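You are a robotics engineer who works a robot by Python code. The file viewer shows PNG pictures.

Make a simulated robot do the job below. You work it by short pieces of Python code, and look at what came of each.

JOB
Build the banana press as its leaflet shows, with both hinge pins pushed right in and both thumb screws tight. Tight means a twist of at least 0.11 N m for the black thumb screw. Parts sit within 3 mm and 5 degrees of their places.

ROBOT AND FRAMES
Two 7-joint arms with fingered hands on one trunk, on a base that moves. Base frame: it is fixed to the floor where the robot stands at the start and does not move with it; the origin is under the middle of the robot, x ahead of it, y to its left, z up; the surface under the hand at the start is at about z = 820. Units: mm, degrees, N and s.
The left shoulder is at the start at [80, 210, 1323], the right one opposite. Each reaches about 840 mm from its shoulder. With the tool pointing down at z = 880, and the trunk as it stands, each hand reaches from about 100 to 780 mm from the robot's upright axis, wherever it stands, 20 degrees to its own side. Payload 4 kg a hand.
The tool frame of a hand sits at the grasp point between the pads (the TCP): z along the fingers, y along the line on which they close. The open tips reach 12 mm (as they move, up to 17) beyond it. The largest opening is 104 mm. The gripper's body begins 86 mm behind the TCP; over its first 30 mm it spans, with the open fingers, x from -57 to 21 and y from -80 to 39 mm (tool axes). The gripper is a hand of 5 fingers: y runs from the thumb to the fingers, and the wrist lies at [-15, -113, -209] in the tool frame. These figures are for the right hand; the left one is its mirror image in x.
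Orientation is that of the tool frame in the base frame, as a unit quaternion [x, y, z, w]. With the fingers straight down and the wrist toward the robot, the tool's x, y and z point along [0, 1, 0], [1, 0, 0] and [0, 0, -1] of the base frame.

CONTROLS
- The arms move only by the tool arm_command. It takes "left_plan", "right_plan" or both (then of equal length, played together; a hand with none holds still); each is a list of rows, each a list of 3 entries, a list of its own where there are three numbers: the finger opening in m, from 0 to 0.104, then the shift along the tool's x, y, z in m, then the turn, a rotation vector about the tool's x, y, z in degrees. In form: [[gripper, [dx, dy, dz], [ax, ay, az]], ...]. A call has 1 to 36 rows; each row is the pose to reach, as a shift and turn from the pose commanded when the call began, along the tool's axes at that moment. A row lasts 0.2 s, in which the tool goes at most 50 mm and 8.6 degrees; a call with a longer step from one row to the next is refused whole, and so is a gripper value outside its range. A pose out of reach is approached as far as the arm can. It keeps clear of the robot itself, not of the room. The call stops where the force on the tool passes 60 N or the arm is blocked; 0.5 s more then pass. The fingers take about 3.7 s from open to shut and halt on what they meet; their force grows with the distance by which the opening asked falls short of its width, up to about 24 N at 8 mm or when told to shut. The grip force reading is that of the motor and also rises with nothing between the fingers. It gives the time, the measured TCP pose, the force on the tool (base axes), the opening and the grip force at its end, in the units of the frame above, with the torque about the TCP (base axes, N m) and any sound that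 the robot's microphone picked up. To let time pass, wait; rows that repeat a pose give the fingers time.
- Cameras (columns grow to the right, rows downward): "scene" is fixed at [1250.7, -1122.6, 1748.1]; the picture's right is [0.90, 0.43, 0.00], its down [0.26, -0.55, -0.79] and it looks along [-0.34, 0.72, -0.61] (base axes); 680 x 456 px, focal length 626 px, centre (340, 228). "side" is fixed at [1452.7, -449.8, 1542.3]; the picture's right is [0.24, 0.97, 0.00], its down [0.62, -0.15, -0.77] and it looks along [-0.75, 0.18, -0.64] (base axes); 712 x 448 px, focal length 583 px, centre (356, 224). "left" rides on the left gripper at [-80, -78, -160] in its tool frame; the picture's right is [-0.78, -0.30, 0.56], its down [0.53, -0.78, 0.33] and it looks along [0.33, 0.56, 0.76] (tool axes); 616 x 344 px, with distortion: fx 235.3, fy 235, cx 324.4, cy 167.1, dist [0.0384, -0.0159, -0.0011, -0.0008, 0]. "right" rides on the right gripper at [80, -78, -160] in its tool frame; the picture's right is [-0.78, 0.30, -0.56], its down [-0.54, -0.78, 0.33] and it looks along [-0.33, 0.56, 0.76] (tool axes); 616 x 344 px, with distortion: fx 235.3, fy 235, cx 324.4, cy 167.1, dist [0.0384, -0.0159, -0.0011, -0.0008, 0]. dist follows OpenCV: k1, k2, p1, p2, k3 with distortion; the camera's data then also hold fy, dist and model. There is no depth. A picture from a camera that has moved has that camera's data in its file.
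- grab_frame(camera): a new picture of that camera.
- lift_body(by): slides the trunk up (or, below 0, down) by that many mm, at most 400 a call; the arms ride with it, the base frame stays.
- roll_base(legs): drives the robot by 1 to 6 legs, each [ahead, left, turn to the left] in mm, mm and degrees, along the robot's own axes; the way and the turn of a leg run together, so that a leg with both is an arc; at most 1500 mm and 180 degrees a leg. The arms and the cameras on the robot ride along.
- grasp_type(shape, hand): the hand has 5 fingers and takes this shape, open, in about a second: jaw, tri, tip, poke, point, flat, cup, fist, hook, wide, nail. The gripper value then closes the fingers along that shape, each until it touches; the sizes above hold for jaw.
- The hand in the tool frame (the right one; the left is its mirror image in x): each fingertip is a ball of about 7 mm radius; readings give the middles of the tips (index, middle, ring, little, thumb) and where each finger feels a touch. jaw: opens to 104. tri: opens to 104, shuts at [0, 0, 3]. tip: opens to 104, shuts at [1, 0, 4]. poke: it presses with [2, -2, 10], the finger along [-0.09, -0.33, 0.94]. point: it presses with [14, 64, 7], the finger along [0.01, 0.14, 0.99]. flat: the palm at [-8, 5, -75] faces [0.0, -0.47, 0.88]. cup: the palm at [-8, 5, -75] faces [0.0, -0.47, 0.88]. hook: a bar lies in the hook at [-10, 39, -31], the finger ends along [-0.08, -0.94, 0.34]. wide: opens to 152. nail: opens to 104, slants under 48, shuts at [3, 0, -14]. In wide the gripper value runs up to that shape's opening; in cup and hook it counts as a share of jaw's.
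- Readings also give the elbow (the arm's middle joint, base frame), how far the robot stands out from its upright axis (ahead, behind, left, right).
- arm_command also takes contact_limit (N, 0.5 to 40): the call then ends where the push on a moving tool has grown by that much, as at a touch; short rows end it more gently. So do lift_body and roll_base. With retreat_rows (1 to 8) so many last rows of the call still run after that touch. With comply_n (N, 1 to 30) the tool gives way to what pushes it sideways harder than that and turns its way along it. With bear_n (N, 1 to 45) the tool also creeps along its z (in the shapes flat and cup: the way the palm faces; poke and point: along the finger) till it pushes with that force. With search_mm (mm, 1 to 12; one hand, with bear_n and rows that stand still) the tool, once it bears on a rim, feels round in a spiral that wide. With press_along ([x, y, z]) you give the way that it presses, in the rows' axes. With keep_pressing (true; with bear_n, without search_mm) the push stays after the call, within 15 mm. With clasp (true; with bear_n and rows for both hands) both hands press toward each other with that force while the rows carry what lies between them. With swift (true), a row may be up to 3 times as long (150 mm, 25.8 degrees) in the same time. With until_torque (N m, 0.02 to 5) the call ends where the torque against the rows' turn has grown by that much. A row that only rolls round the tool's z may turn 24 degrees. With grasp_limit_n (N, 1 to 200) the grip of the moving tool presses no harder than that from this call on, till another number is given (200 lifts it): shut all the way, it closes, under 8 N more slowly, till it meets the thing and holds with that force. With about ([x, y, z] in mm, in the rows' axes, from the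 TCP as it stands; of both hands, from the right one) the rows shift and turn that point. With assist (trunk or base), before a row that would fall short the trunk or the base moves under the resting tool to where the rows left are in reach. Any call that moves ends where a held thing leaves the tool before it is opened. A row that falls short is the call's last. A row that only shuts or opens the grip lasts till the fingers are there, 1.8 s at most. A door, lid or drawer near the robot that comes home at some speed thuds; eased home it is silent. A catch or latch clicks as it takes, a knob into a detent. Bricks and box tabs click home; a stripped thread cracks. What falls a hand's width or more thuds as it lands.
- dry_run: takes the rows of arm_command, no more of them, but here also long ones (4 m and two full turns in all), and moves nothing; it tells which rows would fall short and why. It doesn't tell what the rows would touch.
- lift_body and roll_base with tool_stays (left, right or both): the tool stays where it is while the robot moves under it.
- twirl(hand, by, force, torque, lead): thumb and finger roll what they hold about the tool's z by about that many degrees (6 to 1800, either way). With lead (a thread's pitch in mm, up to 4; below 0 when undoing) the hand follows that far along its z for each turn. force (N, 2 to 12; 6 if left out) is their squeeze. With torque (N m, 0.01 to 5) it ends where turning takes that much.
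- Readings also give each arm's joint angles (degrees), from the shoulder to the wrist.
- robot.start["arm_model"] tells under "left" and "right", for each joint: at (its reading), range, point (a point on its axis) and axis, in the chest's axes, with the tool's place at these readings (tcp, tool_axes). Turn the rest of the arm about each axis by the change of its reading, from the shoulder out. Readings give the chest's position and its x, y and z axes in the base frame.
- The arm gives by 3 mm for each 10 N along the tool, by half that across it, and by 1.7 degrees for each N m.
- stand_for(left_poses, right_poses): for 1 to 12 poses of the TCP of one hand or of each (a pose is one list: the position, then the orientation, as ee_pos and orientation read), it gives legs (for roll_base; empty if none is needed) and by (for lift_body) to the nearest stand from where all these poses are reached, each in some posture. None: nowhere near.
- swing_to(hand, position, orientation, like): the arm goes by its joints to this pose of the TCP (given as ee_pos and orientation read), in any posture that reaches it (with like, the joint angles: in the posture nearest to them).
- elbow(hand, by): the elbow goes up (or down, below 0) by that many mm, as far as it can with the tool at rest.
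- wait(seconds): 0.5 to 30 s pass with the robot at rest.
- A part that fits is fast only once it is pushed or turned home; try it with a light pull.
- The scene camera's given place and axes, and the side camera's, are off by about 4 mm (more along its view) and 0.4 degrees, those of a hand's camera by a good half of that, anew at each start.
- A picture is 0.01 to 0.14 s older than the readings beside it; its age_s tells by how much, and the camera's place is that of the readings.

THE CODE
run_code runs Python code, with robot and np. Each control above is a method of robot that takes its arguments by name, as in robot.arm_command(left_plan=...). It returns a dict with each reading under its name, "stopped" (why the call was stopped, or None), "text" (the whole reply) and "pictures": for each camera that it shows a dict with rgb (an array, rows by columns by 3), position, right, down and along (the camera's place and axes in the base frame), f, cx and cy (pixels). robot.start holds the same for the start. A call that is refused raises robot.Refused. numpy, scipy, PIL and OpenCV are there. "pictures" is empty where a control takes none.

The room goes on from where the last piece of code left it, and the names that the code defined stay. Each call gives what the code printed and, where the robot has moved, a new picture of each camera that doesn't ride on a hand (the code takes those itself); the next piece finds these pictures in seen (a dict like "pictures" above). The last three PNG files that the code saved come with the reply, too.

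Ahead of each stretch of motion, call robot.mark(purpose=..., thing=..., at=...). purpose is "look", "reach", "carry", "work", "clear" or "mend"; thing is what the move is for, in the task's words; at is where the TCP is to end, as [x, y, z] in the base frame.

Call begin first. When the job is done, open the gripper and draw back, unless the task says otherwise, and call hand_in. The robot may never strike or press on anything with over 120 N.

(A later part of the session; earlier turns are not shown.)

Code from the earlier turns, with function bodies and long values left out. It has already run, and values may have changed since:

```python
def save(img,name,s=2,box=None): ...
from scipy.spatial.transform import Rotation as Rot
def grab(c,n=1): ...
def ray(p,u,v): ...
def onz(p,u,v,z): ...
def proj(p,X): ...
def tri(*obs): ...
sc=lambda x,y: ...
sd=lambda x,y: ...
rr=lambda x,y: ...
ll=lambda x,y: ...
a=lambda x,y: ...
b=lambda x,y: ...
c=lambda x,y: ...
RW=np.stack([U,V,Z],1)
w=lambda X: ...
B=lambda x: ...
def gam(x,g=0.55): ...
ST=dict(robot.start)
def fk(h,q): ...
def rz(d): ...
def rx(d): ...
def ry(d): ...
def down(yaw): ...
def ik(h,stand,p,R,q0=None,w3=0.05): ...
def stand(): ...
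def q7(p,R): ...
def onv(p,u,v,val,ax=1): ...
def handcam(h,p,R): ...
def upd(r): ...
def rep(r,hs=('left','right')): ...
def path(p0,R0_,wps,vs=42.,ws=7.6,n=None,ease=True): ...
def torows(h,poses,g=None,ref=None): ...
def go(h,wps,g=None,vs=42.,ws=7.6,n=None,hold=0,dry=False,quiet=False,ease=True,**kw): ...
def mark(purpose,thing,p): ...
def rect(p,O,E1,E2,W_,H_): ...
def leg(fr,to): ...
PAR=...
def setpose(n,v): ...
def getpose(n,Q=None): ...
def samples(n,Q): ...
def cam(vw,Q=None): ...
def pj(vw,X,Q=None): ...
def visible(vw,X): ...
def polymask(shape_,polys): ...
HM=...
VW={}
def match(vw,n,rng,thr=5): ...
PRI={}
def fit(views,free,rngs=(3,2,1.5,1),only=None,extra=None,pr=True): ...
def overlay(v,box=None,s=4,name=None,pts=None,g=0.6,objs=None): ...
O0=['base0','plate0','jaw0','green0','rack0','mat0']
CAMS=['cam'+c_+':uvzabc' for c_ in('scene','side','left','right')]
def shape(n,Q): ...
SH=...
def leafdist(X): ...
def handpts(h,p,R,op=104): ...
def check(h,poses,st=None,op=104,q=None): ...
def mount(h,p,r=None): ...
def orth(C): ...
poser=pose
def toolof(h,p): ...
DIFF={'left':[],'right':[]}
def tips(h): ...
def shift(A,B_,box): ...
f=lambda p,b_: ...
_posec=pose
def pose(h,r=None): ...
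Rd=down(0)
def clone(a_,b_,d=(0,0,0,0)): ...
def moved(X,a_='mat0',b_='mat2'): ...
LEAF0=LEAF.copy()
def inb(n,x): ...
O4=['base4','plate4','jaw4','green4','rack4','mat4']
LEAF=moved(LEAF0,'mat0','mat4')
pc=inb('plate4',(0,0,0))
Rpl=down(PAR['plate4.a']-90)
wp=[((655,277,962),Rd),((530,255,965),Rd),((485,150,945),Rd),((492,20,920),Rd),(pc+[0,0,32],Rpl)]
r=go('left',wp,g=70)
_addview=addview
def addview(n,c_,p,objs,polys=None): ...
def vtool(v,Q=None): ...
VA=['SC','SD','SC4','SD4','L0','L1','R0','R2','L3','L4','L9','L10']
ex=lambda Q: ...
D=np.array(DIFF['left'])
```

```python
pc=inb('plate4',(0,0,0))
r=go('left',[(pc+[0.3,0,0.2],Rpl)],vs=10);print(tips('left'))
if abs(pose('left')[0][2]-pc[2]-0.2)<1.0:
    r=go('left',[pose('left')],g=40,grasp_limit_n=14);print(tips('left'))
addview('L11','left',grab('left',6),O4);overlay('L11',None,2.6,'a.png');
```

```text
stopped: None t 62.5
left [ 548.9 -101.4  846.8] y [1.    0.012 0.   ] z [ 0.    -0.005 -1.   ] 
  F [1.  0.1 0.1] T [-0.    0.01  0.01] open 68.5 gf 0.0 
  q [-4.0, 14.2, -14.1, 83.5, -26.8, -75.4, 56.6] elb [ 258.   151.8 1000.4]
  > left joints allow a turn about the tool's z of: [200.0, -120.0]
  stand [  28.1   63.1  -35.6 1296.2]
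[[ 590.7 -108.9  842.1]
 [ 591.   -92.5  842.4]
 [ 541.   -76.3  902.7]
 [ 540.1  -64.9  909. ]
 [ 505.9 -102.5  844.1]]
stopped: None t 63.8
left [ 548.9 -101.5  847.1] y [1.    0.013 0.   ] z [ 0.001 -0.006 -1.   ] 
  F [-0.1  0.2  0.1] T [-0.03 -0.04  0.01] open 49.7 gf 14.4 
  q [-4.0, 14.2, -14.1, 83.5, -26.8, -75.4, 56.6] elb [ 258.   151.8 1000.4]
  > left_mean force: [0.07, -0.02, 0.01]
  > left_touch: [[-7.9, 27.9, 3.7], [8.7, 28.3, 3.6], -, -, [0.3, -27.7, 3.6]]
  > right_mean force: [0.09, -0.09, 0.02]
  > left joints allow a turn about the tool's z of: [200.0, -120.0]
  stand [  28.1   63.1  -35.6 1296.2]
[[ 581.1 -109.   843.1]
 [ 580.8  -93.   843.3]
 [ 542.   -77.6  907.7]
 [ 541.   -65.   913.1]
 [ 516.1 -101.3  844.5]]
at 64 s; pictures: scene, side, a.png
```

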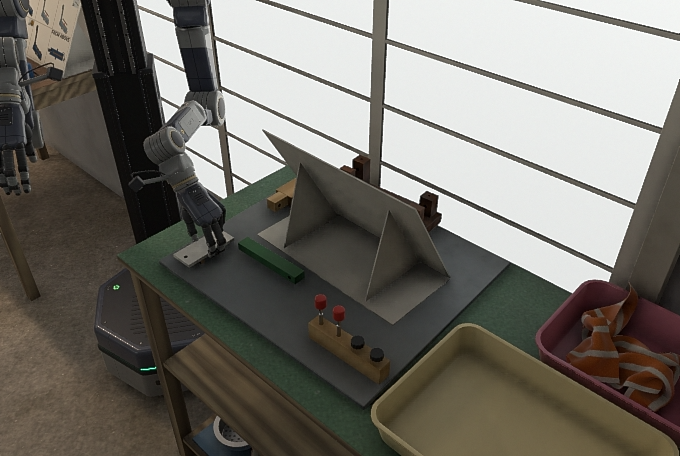

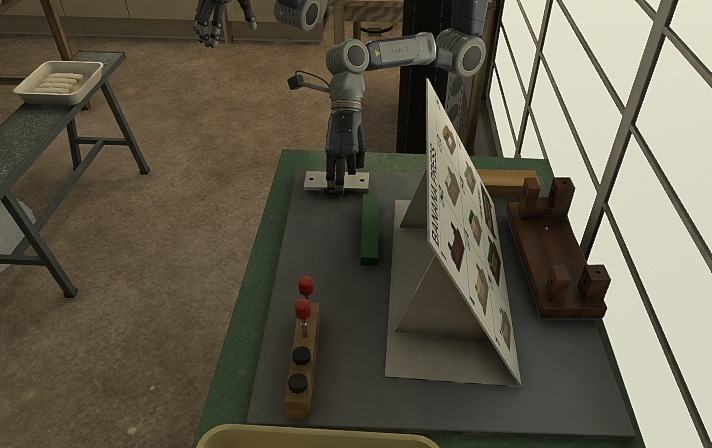

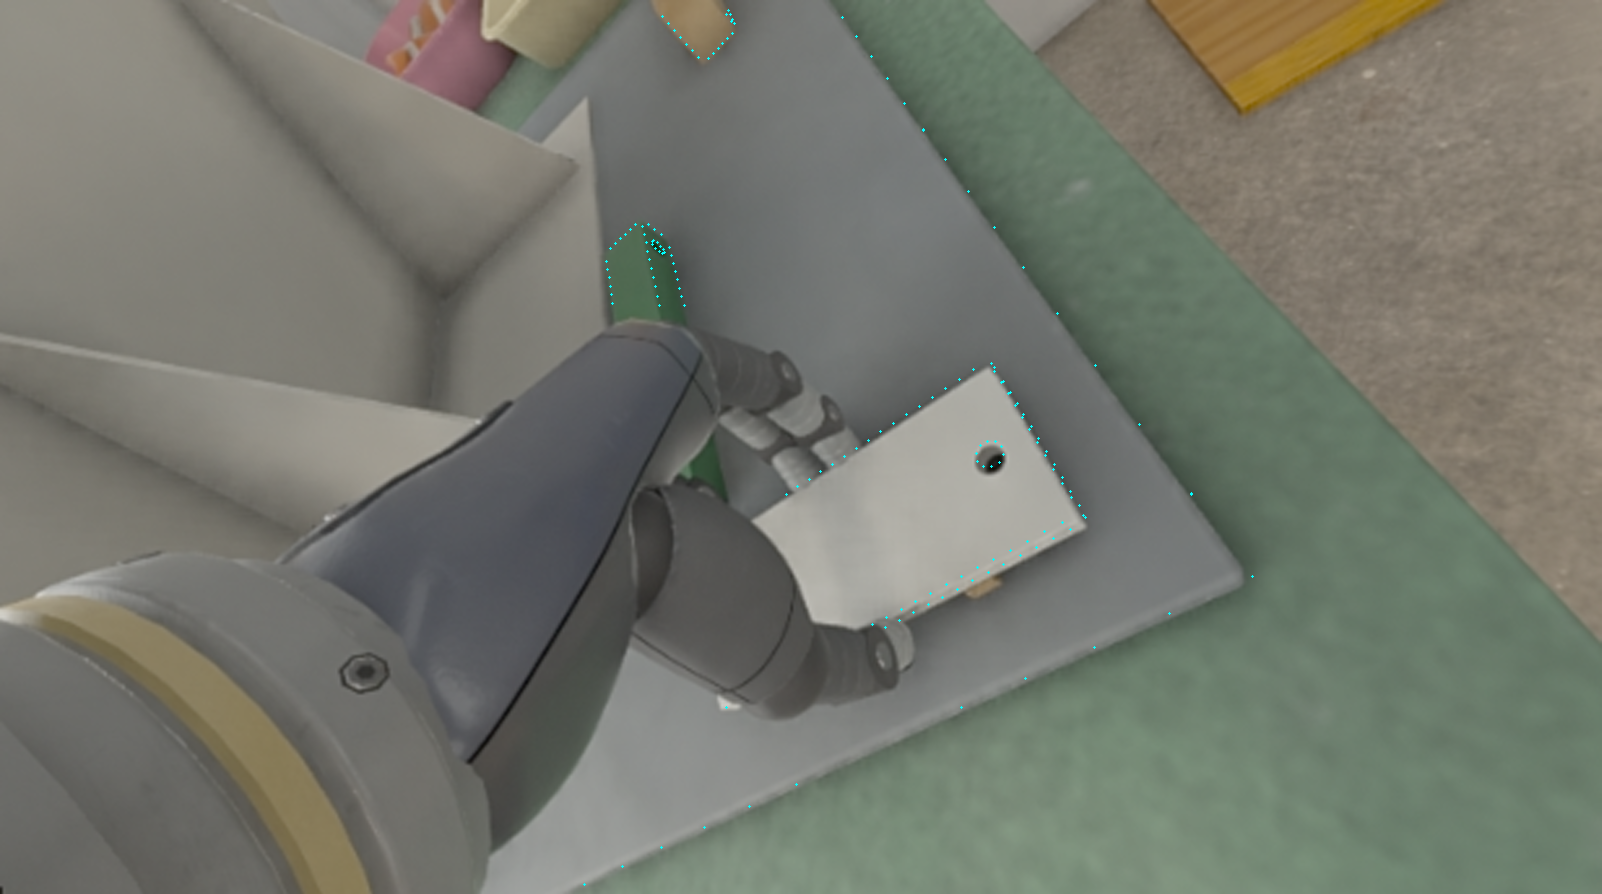

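```python
def rayW(v,u_,v_):
    vw=VW[v];off=.5 if vw['c'] in('scene','side') else 0;o,d=ray(cam(vw),u_+off,v_+off);return RW.T@o,RW.T@d
def triB(obs):
    A=np.zeros((3,3));b_=np.zeros(3);rs=[]
    for v,n,u_,v_ in obs:
        o,d=rayW(v,u_,v_)
        if n: t,R=getpose(n);o=R.T@(o-t);d=R.T@d
        M=np.eye(3)-np.outer(d,d);A+=M;b_+=M@o;rs.append((o,M))
    X=np.linalg.solve(A,b_);return X.round(2),[round(float(np.linalg.norm(M@(X-o))),2) for o,M in rs]
f=lambda x:x/2.6-.5
print(triB([('L3','base0',f(1040),f(578)),('L4','base0',f(1015),f(482)),('L9','base4',f(811),f(334)),('L1','base0',325+388/8-.5,150+392/8-.5),('SD','base0',500+582/8-.5,225+935/8-.5),('SC','base0',380+862/12-.5,170+820/12-.5)]))
print(triB([('L3','base0',f(842),f(663)),('L1','base0',325+527/8-.5,150+675/8-.5),('SD','base0',500+456/8-.5,225+520/8-.5)]))
Rb=down(90+PAR['base4.a']);pt=inb('base4',(-6,0,8+17))
wp=[((545,-100,875),None),((492,10,915),Rd),((485,150,950),Rd),((535,255,972),down(15)),((665,275,972),down(65)),(pt+[-3,0,75],Rb),(pt,Rb)]
q=check('left',path(*pose('left'),wp),op=56)
go('left',wp,dry=True)
```

```text
(array([46.8 ,  0.36,  7.42]), [0.13, 0.13, 0.91, 0.81, 0.37, 0.35])
(array([-56.77,   0.62,   6.73]), [0.35, 0.31, 0.64])
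[ 547. -101.  866.] [ -6.  15. -12.  85. -27. -78.  55.] 0.0 elb [ 263.  151. 1002.] leaf hand/arm 157.0 180.0 maxv -36.0 minz 855.0 940.0
[534. -86. 890.] [ -7.  13. -11.  93. -27. -83.  52.] 0.0 elb [253. 158. 999.] leaf hand/arm 138.0 183.0 maxv -21.0 minz 879.0 937.0
[513. -52. 901.] [ -7.   6.  -9. 102. -27. -84.  49.] 0.0 elb [227. 181. 996.] leaf hand/arm 111.0 191.0 maxv 13.0 minz 890.0 934.0
[498. -14. 909.] [ -6.  -1.  -6. 111. -27. -84.  45.] 0.0 elb [199. 205. 997.] leaf hand/arm 89.0 202.0 maxv 51.0 minz 898.0 935.0
[491.  25. 919.] [ -4.  -7.  -3. 118. -24. -83.  39.] 0.0 elb [ 175.  222. 1001.] leaf hand/arm 68.0 211.0 maxv 90.0 minz 908.0 939.0
[488.  66. 930.] [ -0. -11.   2. 124. -20. -81.  32.] 0.0 elb [ 152.  233. 1006.] leaf hand/arm 53.0 222.0 maxv 131.0 minz 919.0 944.0
[486. 106. 940.] [  4. -15.   7. 128. -13. -79.  24.] 0.0 elb [ 131.  236. 1012.] leaf hand/arm 54.0 236.0 maxv 171.0 minz 929.0 950.0
[485. 147. 949.] [ 10. -18.  14. 132.  -5. -78.  14.] 0.0 elb [ 116.  230. 1016.] leaf hand/arm 54.0 251.0 maxv 212.0 minz 938.0 954.0
[492. 186. 958.] [ 16. -16.  18. 132.   0. -81.   8.] 0.0 elb [ 121.  214. 1012.] leaf hand/arm 69.0 256.0 maxv 248.0 minz 947.0 950.0
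[509. 224. 966.] [ 23.  -9.  22. 130.   3. -84.   2.] 0.0 elb [ 149.  194. 1003.] leaf hand/arm 84.0 251.0 maxv 287.0 minz 955.0 941.0
[534. 254. 972.] [ 28.  -1.  22. 125.   0. -87.   0.] 0.0 elb [189. 183. 997.] leaf hand/arm 105.0 237.0 maxv 321.0 minz 961.0 935.0
[552. 260. 972.] [ 29.   3.  18. 122.  -7. -88.   8.] 0.0 elb [210. 181. 996.] leaf hand/arm 106.0 216.0 maxv 330.0 minz 961.0 934.0
[571. 264. 972.] [ 29.   7.  15. 118. -14. -89.  16.] 0.0 elb [231. 180. 996.] leaf hand/arm 89.0 194.0 maxv 336.0 minz 961.0 934.0
[590. 267. 972.] [ 29.  11.  13. 113. -20. -90.  24.] 0.0 elb [254. 178. 998.] leaf hand/arm 79.0 171.0 maxv 341.0 minz 961.0 936.0
[609. 269. 972.] [ 29.  16.  11. 107. -26. -92.  32.] 0.0 elb [ 278.  176. 1002.] leaf hand/arm 79.0 148.0 maxv 343.0 minz 961.0 940.0
[629. 271. 972.] [ 29.  21.   9. 101. -31. -94.  40.] 0.0 elb [ 302.  173. 1009.] leaf hand/arm 83.0 126.0 maxv 344.0 minz 961.0 947.0
[650. 273. 972.] [ 29.  26.   8.  93. -35. -96.  48.] 0.0 elb [ 328.  171. 1018.] leaf hand/arm 88.0 107.0 maxv 345.0 minz 961.0 956.0
[672. 276. 972.] [ 29.  31.   7.  85. -38. -98.  56.] 0.0 elb [ 355.  168. 1030.] leaf hand/arm 93.0 95.0 maxv 344.0 minz 961.0 968.0
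[702. 279. 971.] [ 30.  39.   7.  73. -40. -98.  64.] 0.0 elb [ 387.  167. 1050.] leaf hand/arm 95.0 82.0 maxv 344.0 minz 960.0 988.0
[733. 282. 969.] [ 30.  47.   7.  59. -42. -98.  74.] 0.0 elb [ 420.  166. 1077.] leaf hand/arm 93.0 78.0 maxv 342.0 minz 958.0 1015.0
[753. 284. 966.] [ 31.  54.   7.  46. -43. -98.  84.] 0.0 elb [ 446.  166. 1104.] leaf hand/arm 92.0 78.0 maxv 341.0 minz 955.0 1042.0
[759. 284. 941.] [ 32.  56.   7.  38. -43. -95.  90.] 0.0 elb [ 452.  168. 1112.] leaf hand/arm 79.0 76.0 maxv 342.0 minz 930.0 1050.0
[760. 284. 908.] [ 32.  55.   6.  32. -42. -90.  94.] 0.0 elb [ 451.  170. 1110.] leaf hand/arm 63.0 68.0 maxv 342.0 minz 897.0 1048.0
[760. 284. 889.] [ 32.  55.   5.  29. -41. -88.  97.] 0.0 elb [ 451.  172. 1110.] leaf hand/arm 53.0 64.0 maxv 342.0 minz 878.0 1048.0
24 rows every row is in reach
left fingertips at the last pose, as now bent (base frame): [[824.0, 86.0, 888.0], [809.0, 90.0, 888.0], [784.0, 55.0, 953.0], [773.0, 57.0, 959.0], [802.0, 24.0, 889.0]]
at 64 s; pictures: scene, side
```

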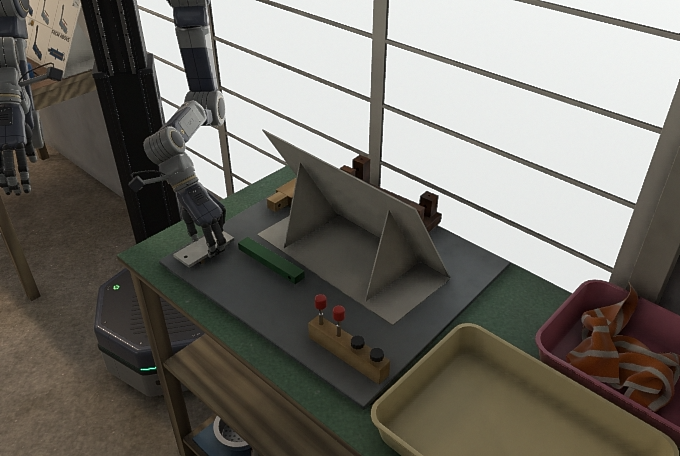

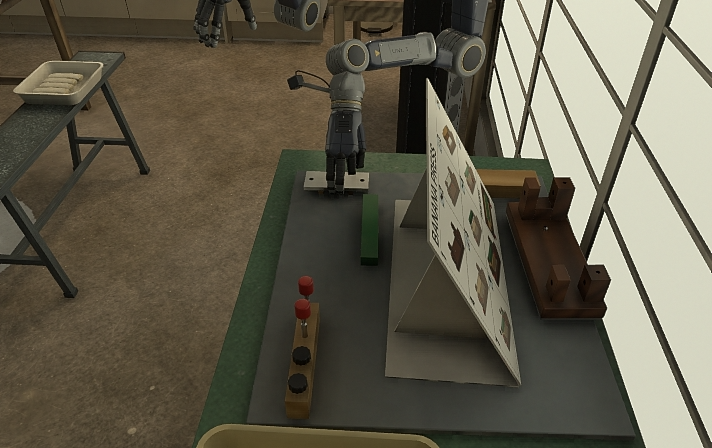

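```python
pt=inb('base4',(-6.5,0,8+17));wp[-2]=(pt+[0,0,78],Rb);wp[-1]=(pt,Rb)
clone('plate4','plate5');VW['L11']['objs']=['plate5','green4','rack4','mat4']
fit(['L11'],['plate5:uva','L11:uvzabc'])
def inhand(n,v):
    p,R=vtool(v);t,C=getpose(n);return R.T@(t-p),R.T@C
def setTR(n,t,C):
    e=Rot.from_matrix(C).as_euler('ZYX',degrees=True)
    for k,x in zip('uvzabc',list(t)+list(e)):PAR[n+'.'+k]=float(x)
def fromhand(n,h,T):
    p,R=pose(h);setTR(n,p+R@T[0],R@T[1])
TP=inhand('plate5','L11');print(TP)
mark('carry','plate',pt-[0,0,15])
r=go('left',wp)
fromhand('plate6','left',TP)
HM['left']=[[(0,225),(105,208),(235,118),(270,118),(325,145),(336,175),(300,197),(318,236),(355,236),(356,265),(300,282),(250,255),(190,344),(0,344)]]
addview('L12','left',grab('left',8),['base4','plate6','mat4']);addview('SD5','side',grab('side',10),['base4','plate6','mat4'])
overlay('L12',(200,60,580,344),4,'a.png');overlay('SD5',(480,150,630,330),7,'b.png');
```

```text
plate5.u=548.81(0.25) plate5.v=-103.02(0.21) plate5.a=90.26(0.25)
[('L11', 'plate5', 70, 0.21), ('L11', 'green4', 39, 0.12), ('L11', 'rack4', 19, 0.14), ('L11', 'mat4', 46, 0.03)]
(array([-0.62754547, -0.39831601,  0.75812863]), array([[ 0.99995158,  0.00734624, -0.00654731],
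       [ 0.00734399, -0.99997296, -0.00036836],
       [-0.00654983,  0.00032026, -0.9999785 ]]))
stopped: None t 69.2
left [759.6 284.3 890. ] y [-0.058  0.998  0.003] z [-0.002  0.003 -1.   ] 
  F [ 0.4 -0.2 -0.3] T [-0.01 -0.03 -0.01] open 50.0 gf 13.6 
  q [28.0, 55.9, 22.5, 30.2, -55.7, -85.2, 93.3] elb [ 450.   145.6 1109.8]
  > left_touch: [[-8.6, 27.8, 3.7], [8.8, 27.7, 3.8], -, -, [-0.2, -27.8, 2.7]]
  > left joints allow a turn about the tool's z of: [160.0, -10.0]
  stand [  28.1   63.1  -35.6 1295.6]
at 69 s; pictures: scene, side, a.png, b.png
```

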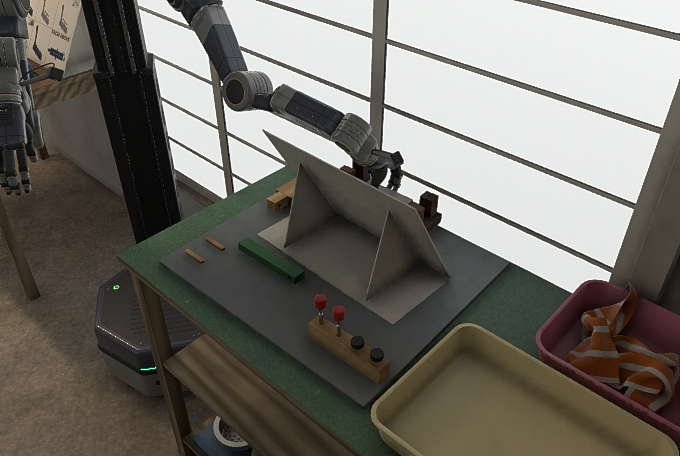

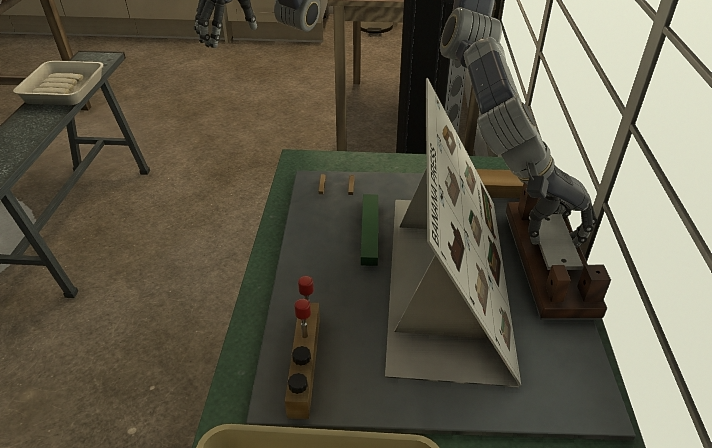

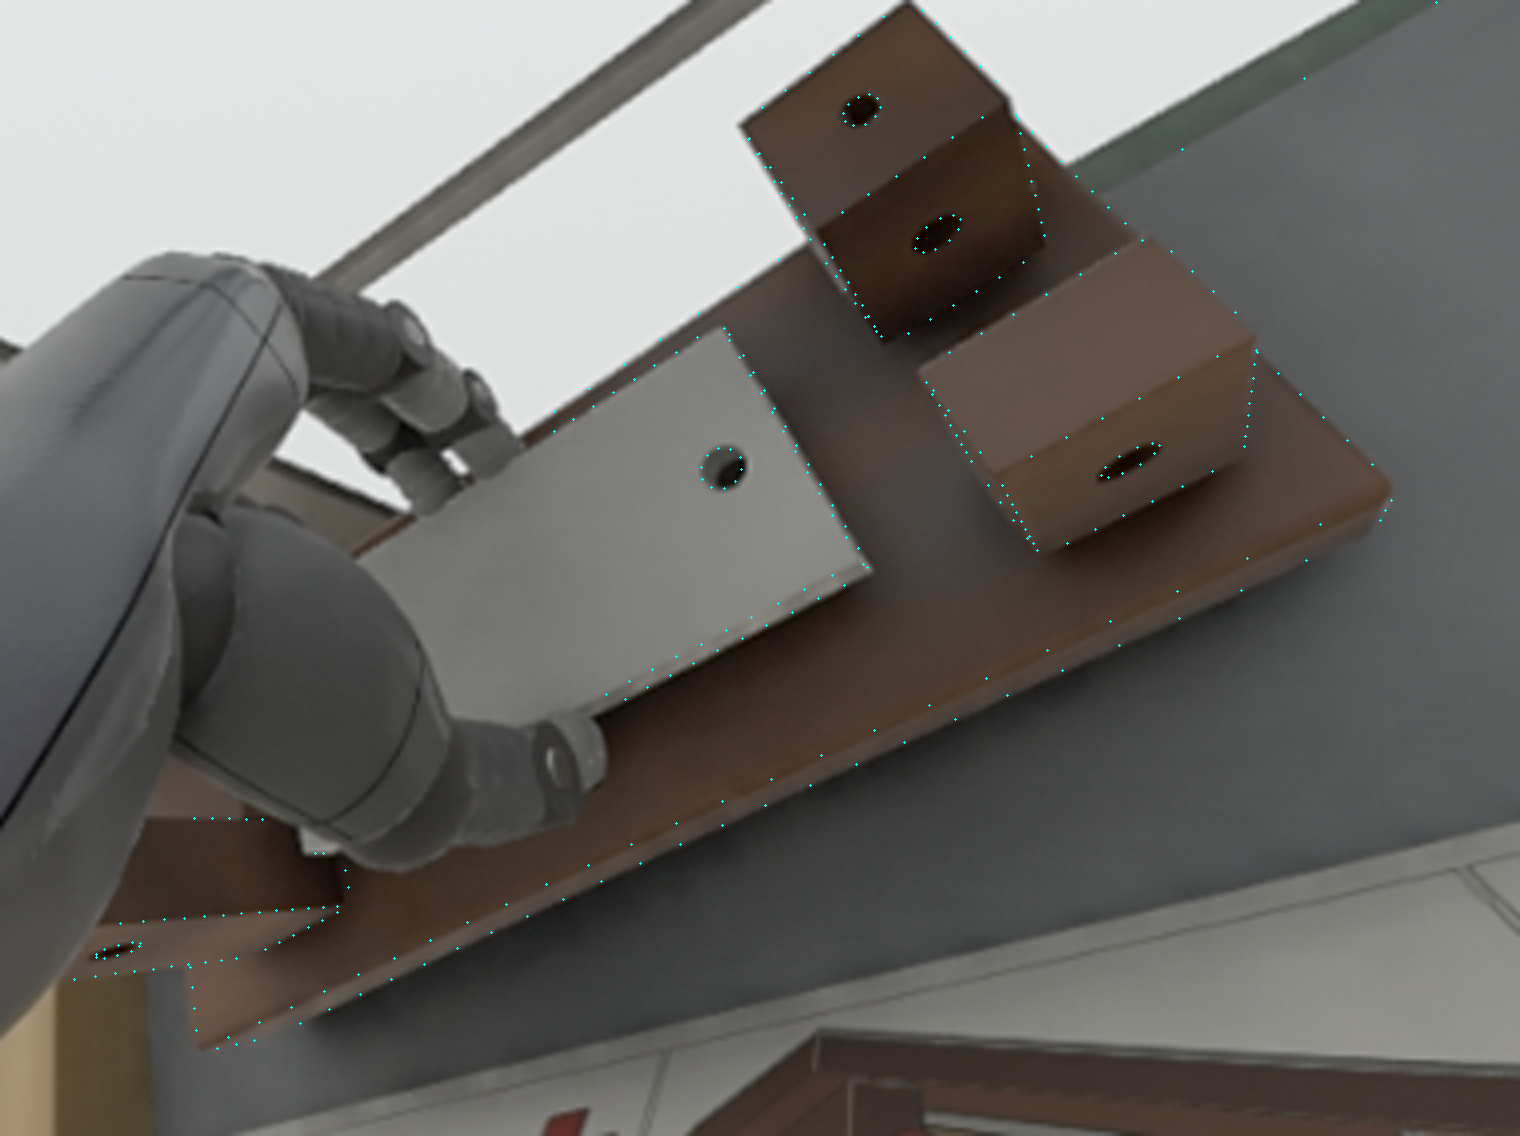

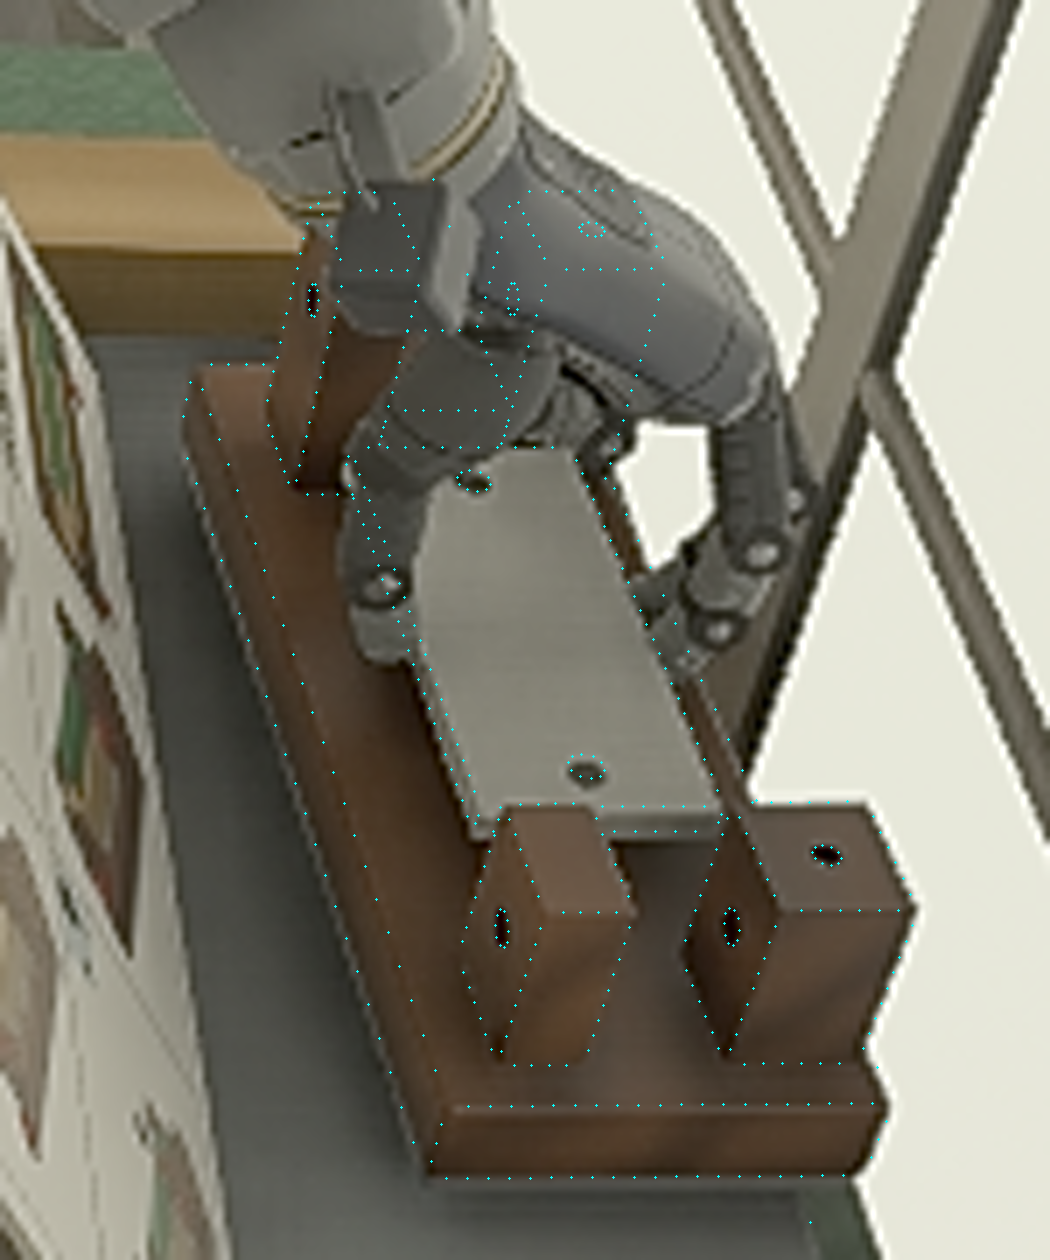

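```python
def cp(box,s,pts_): return [(box[0]+x/s,box[1]+y/s) for x,y in pts_]
def setmask(v,polys): VW[v]['mask']=polymask(VW[v]['p']['rgb'].shape,polys)
setmask('SD5',[cp((480,150),7,[(200,0),(700,0),(830,480),(715,690),(625,620),(640,420),(590,470),(570,435),(440,470),(425,680),(340,670),(330,450),(370,380),(320,300),(290,230)])])
def relto(n,b_):
    t,R=getpose(b_);p,C=getpose(n);return (R.T@(p-t)).round(2),Rot.from_matrix(R.T@C).as_euler('ZYX',degrees=True).round(2)
fit(['L12','SD5'],['plate6:uvzabc','L12:uvzabc'],rngs=(2,1.5,1,1))
print(relto('plate6','base4'),inhand('plate6','L12'))
overlay('L12',(200,60,580,344),4,'a.png');overlay('SD5',(480,150,630,330),7,'b.png');
```

```text
plate6.u=760.78(0.18) plate6.v=284.06(0.22) plate6.z=888.04(0.45) plate6.a=-176.55(0.23) plate6.b=-1.65(0.39) plate6.c=-0.71(0.68)
[('L12', 'base4', 244, 0.25), ('L12', 'plate6', 64, 0.25), ('L12', 'mat4', 8, 0.13), ('SD5', 'base4', 271, 0.12), ('SD5', 'plate6', 70, 0.11), ('SD5', 'mat4', 112, 0.12)]
(array([-5.21, -0.19, 23.6 ]), array([-179.83,   -1.65,   -0.71])) (array([-0.51783008, -0.32842939,  1.45918116]), array([[ 0.99963767, -0.00159162, -0.02686982],
       [-0.00183204, -0.99995849, -0.00892534],
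       [-0.0268545 ,  0.00897134, -0.9995991 ]]))
at 69 s; pictures: a.png, b.png
```

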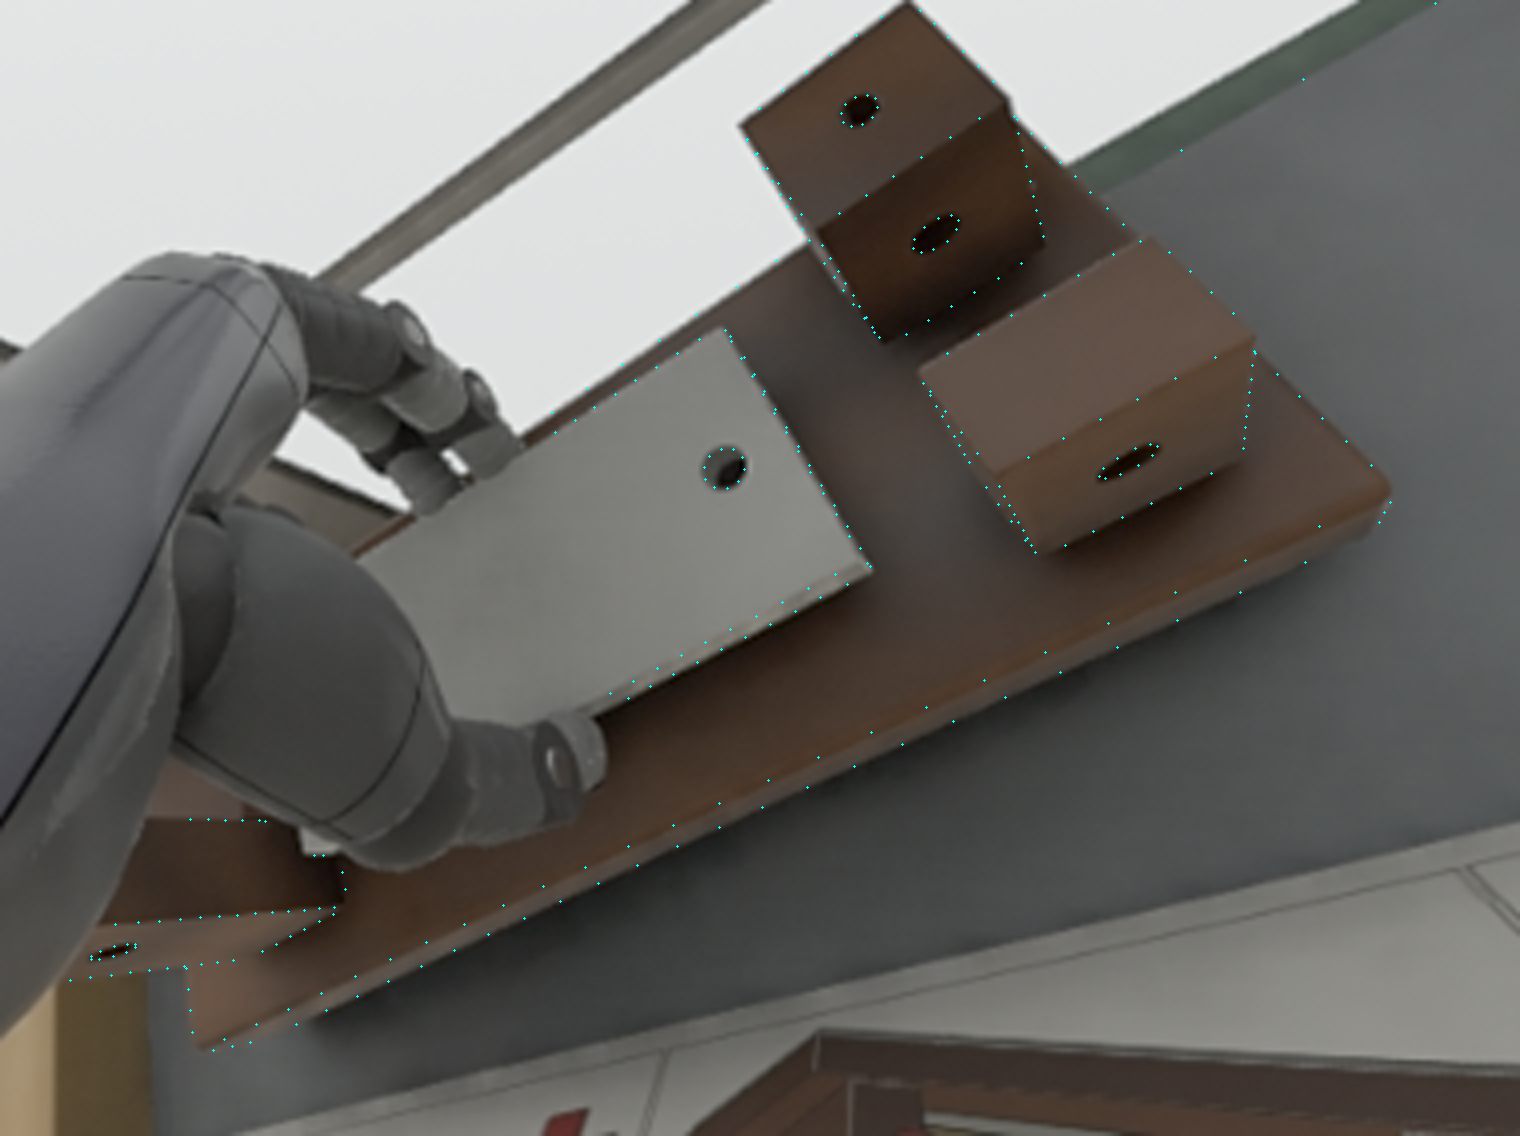

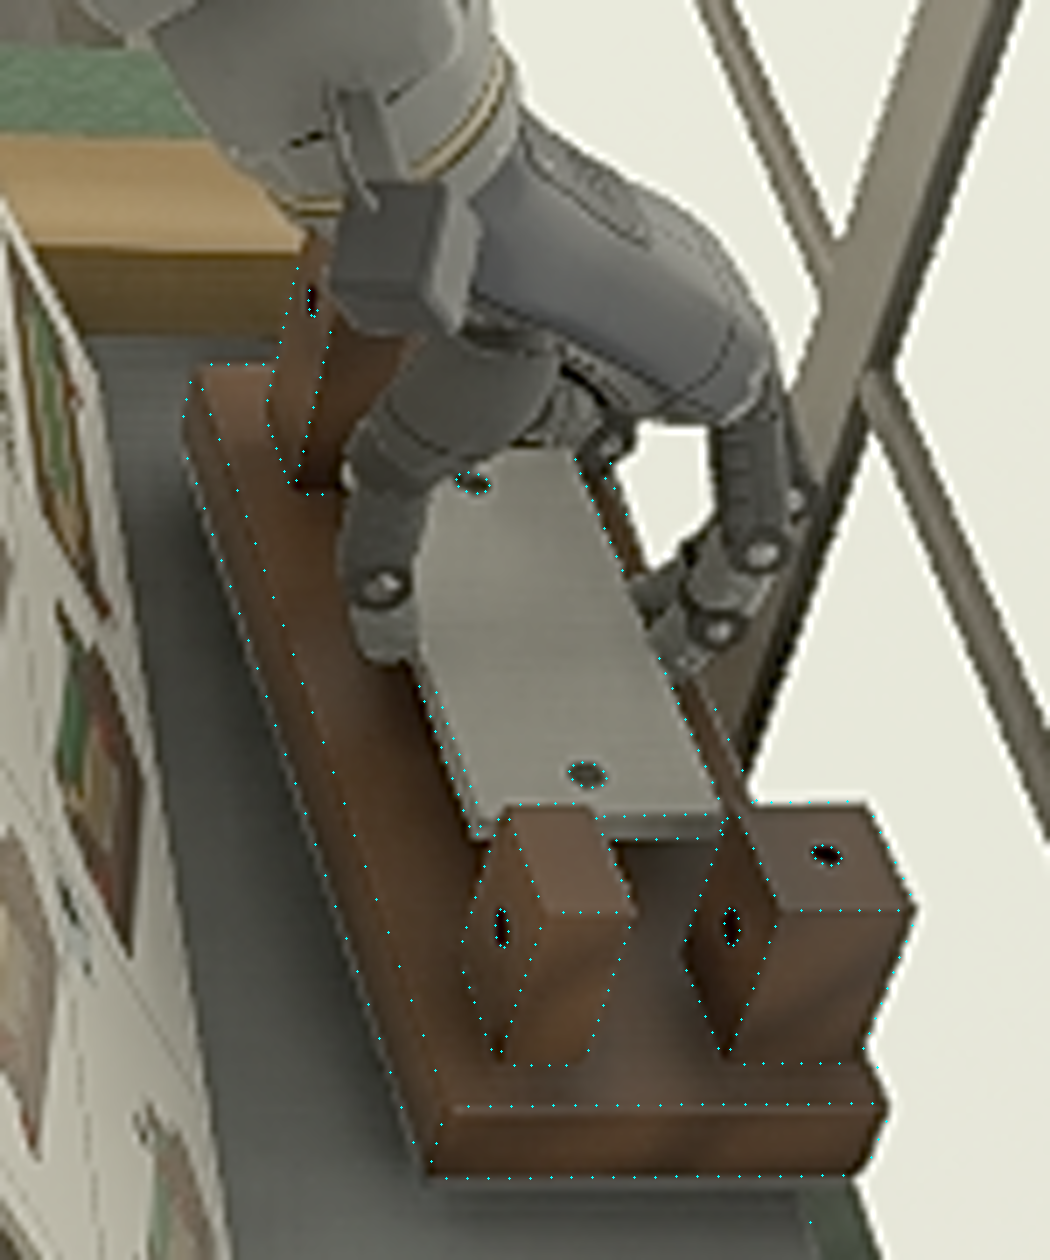

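```python
def rel(h,dp,dR=None,**kw):
    p,R=pose(h);return go(h,[(p+np.array(dp,float),R if dR is None else dR@R)],**kw)
r=rel('left',(0.2,0.3,-15),vs=2.5,contact_limit=3)
TP=inhand('plate6','L12');fromhand('plate7','left',TP)
addview('L13','left',grab('left',8),['base4','plate7']);addview('SD6','side',grab('side',10),['base4','plate7'],[cp((478,156),7,[(200,0),(700,0),(830,480),(715,690),(625,620),(640,420),(590,470),(570,435),(440,470),(425,680),(340,670),(330,450),(370,380),(320,300),(290,230)])])
fit(['L13','SD6'],['plate7:uvzabc','L13:uvzabc'],rngs=(2,1.5,1,1));print(relto('plate7','base4'))
overlay('L13',(200,60,580,344),4,'a.png');overlay('SD6',(480,150,630,330),7,'b.png');
```

```text
stopped: None t 71.0
left [760.7 284.1 877.7] y [-0.058  0.998  0.002] z [ 0.     0.002 -1.   ] 
  F [-0.2  0.2  1.9] T [-0.06 -0.02  0.  ] open 50.0 gf 14.0 
  q [28.8, 56.2, 22.2, 27.0, -55.8, -83.2, 95.3] elb [ 451.9  147.7 1113.1]
  > left_touch: [[-8.2, 28.2, 3.9], [9.4, 28.1, 4.5], -, -, [-0.9, -29.6, 4.1]]
  > left joints allow a turn about the tool's z of: [160.0, -10.0]
  stand [  28.1   63.1  -35.6 1295.1]
plate7.u=760.89(0.20) plate7.v=284.43(0.21) plate7.z=876.01(0.47) plate7.a=-176.81(0.22) plate7.b=-0.23(0.40) plate7.c=-0.68(0.65)
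[('L13', 'base4', 225, 0.25), ('L13', 'plate7', 60, 0.15), ('SD6', 'base4', 259, 0.12), ('SD6', 'plate7', 59, 0.11)]
(array([-5.08,  0.17, 11.57]), array([179.91,  -0.23,  -0.68]))
at 71 s; pictures: scene, side, a.png, b.png
```

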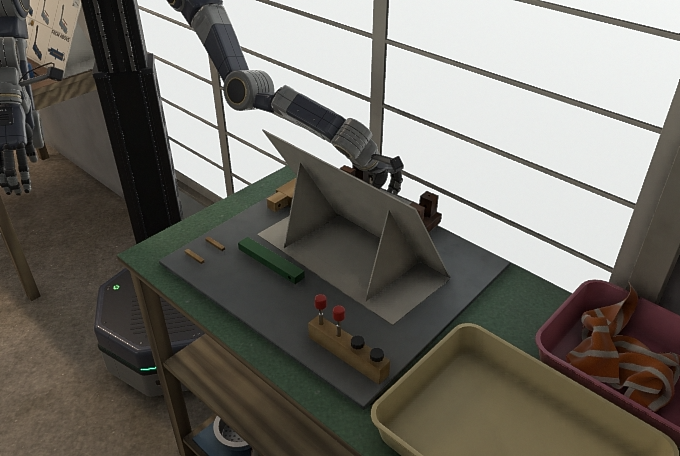

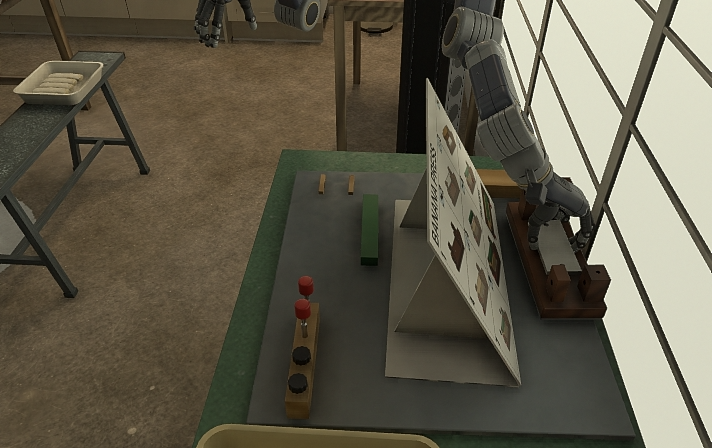

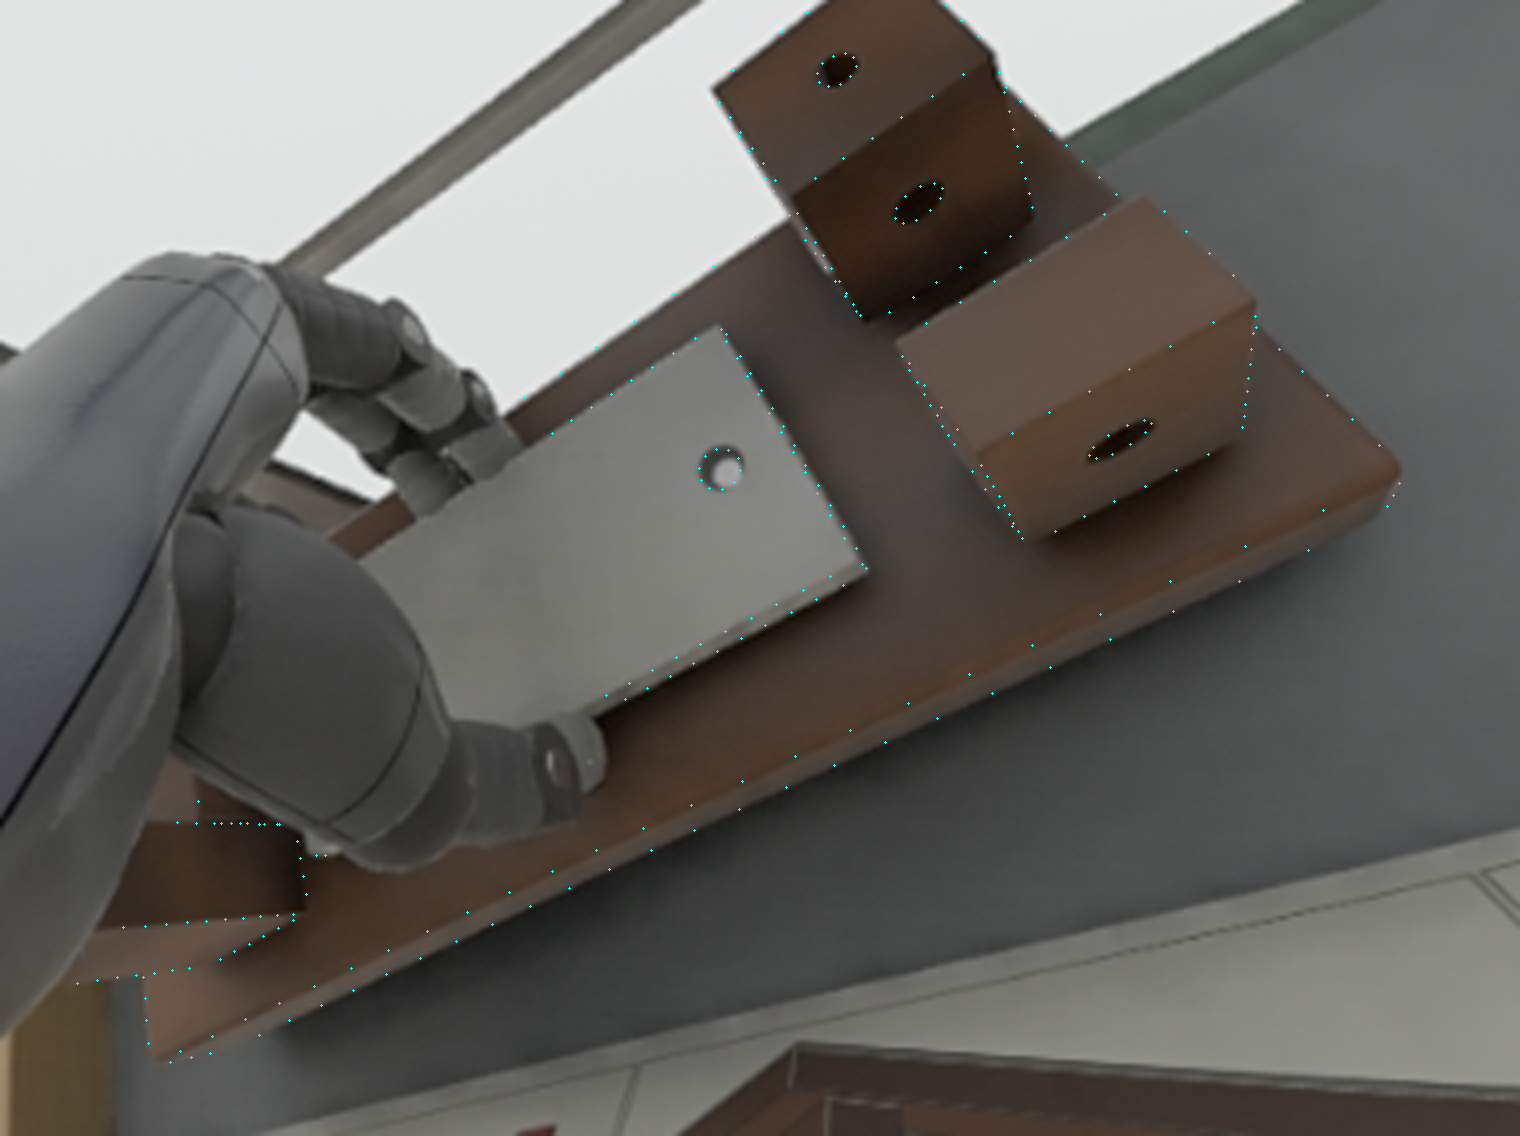

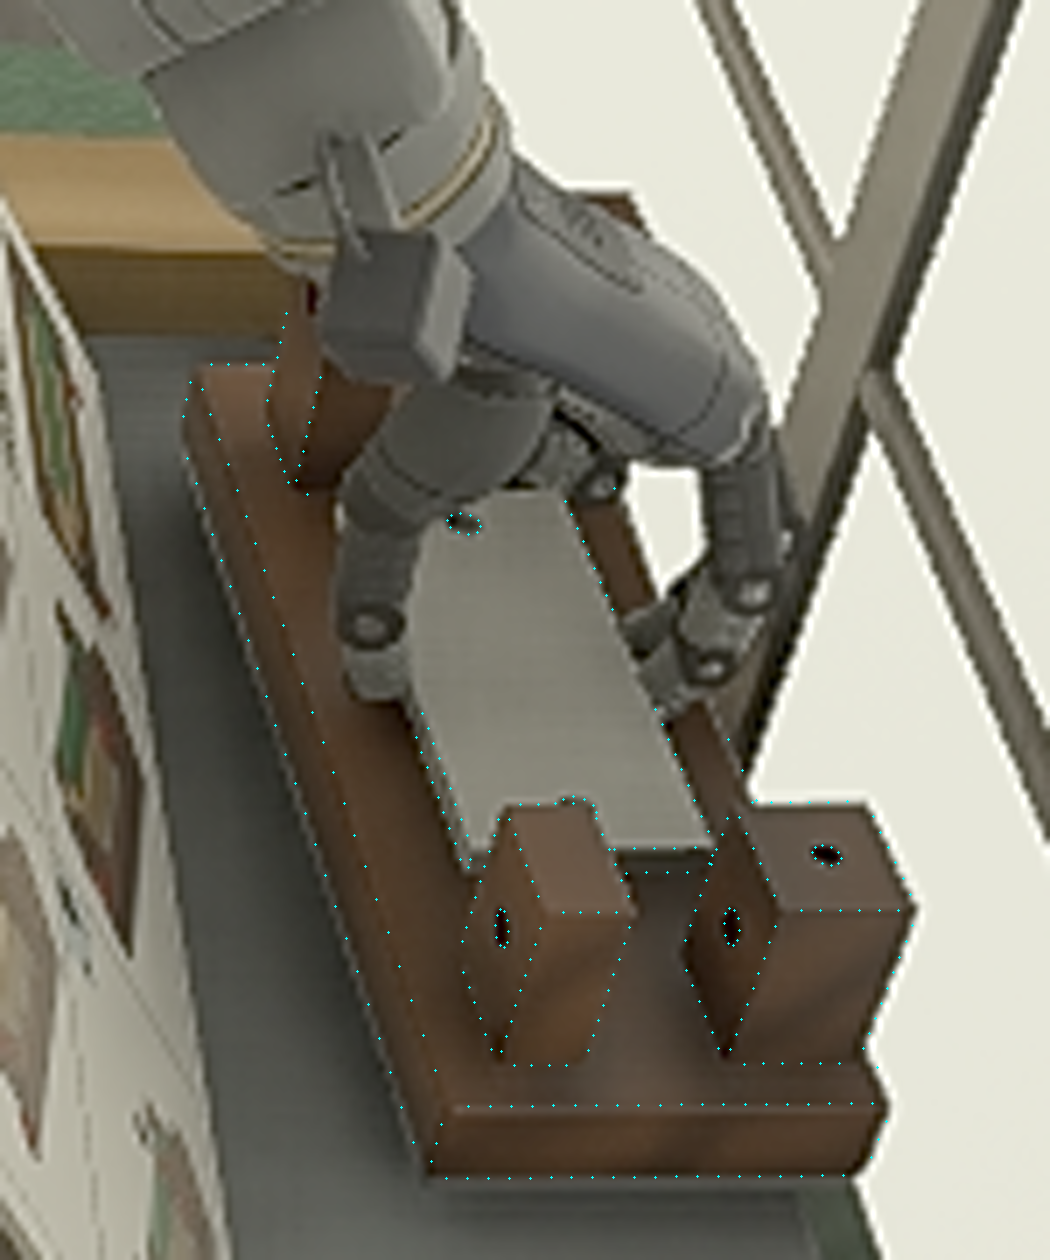

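```python
mark('clear','plate',pose('left')[0]+[0,0,2])
r=rel('left',(0,0,2),g=72)
clone('plate7','plate8',(0,0,-3,0))
addview('L14','left',grab('left',8),['base4','plate8']);addview('SD7','side',grab('side',10),['base4','plate8']);VW['SD7']['mask']=VW['SD6']['mask']
fit(['L14','SD7'],['plate8:uvzabc','L14:uvzabc'],rngs=(3,2,1.5,1,1));print(relto('plate8','base4'))
overlay('L14',(200,60,580,344),4,'a.png');overlay('SD7',(480,150,630,330),7,'b.png');
```

```text
stopped: None t 72.4
left [759.7 284.  877.1] y [-0.057  0.998  0.002] z [-0.001  0.002 -1.   ] 
  F [ 1.   0.7 -0.1] T [ 0.03  0.04 -0.04] open 75.2 gf 0.0 
  q [28.4, 55.6, 22.3, 28.2, -55.7, -83.6, 94.9] elb [ 448.7  149.8 1113.5]
  > left_touch: [-, [13.0, 49.4, 12.1], -, -, -]
  > left joints allow a turn about the tool's z of: [160.0, -10.0]
  stand [  28.1   63.1  -35.6 1295.1]
plate8.u=761.32(0.20) plate8.v=284.78(0.28) plate8.z=872.41(0.53) plate8.a=-176.24(0.25) plate8.b=-0.13(0.38) plate8.c=-0.51(0.65)
[('L14', 'base4', 221, 0.25), ('L14', 'plate8', 48, 0.17), ('SD7', 'base4', 254, 0.12), ('SD7', 'plate8', 50, 0.14)]
(array([-4.63,  0.49,  7.97]), array([-179.52,   -0.13,   -0.51]))
at 72 s; pictures: scene, side, a.png, b.png
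```

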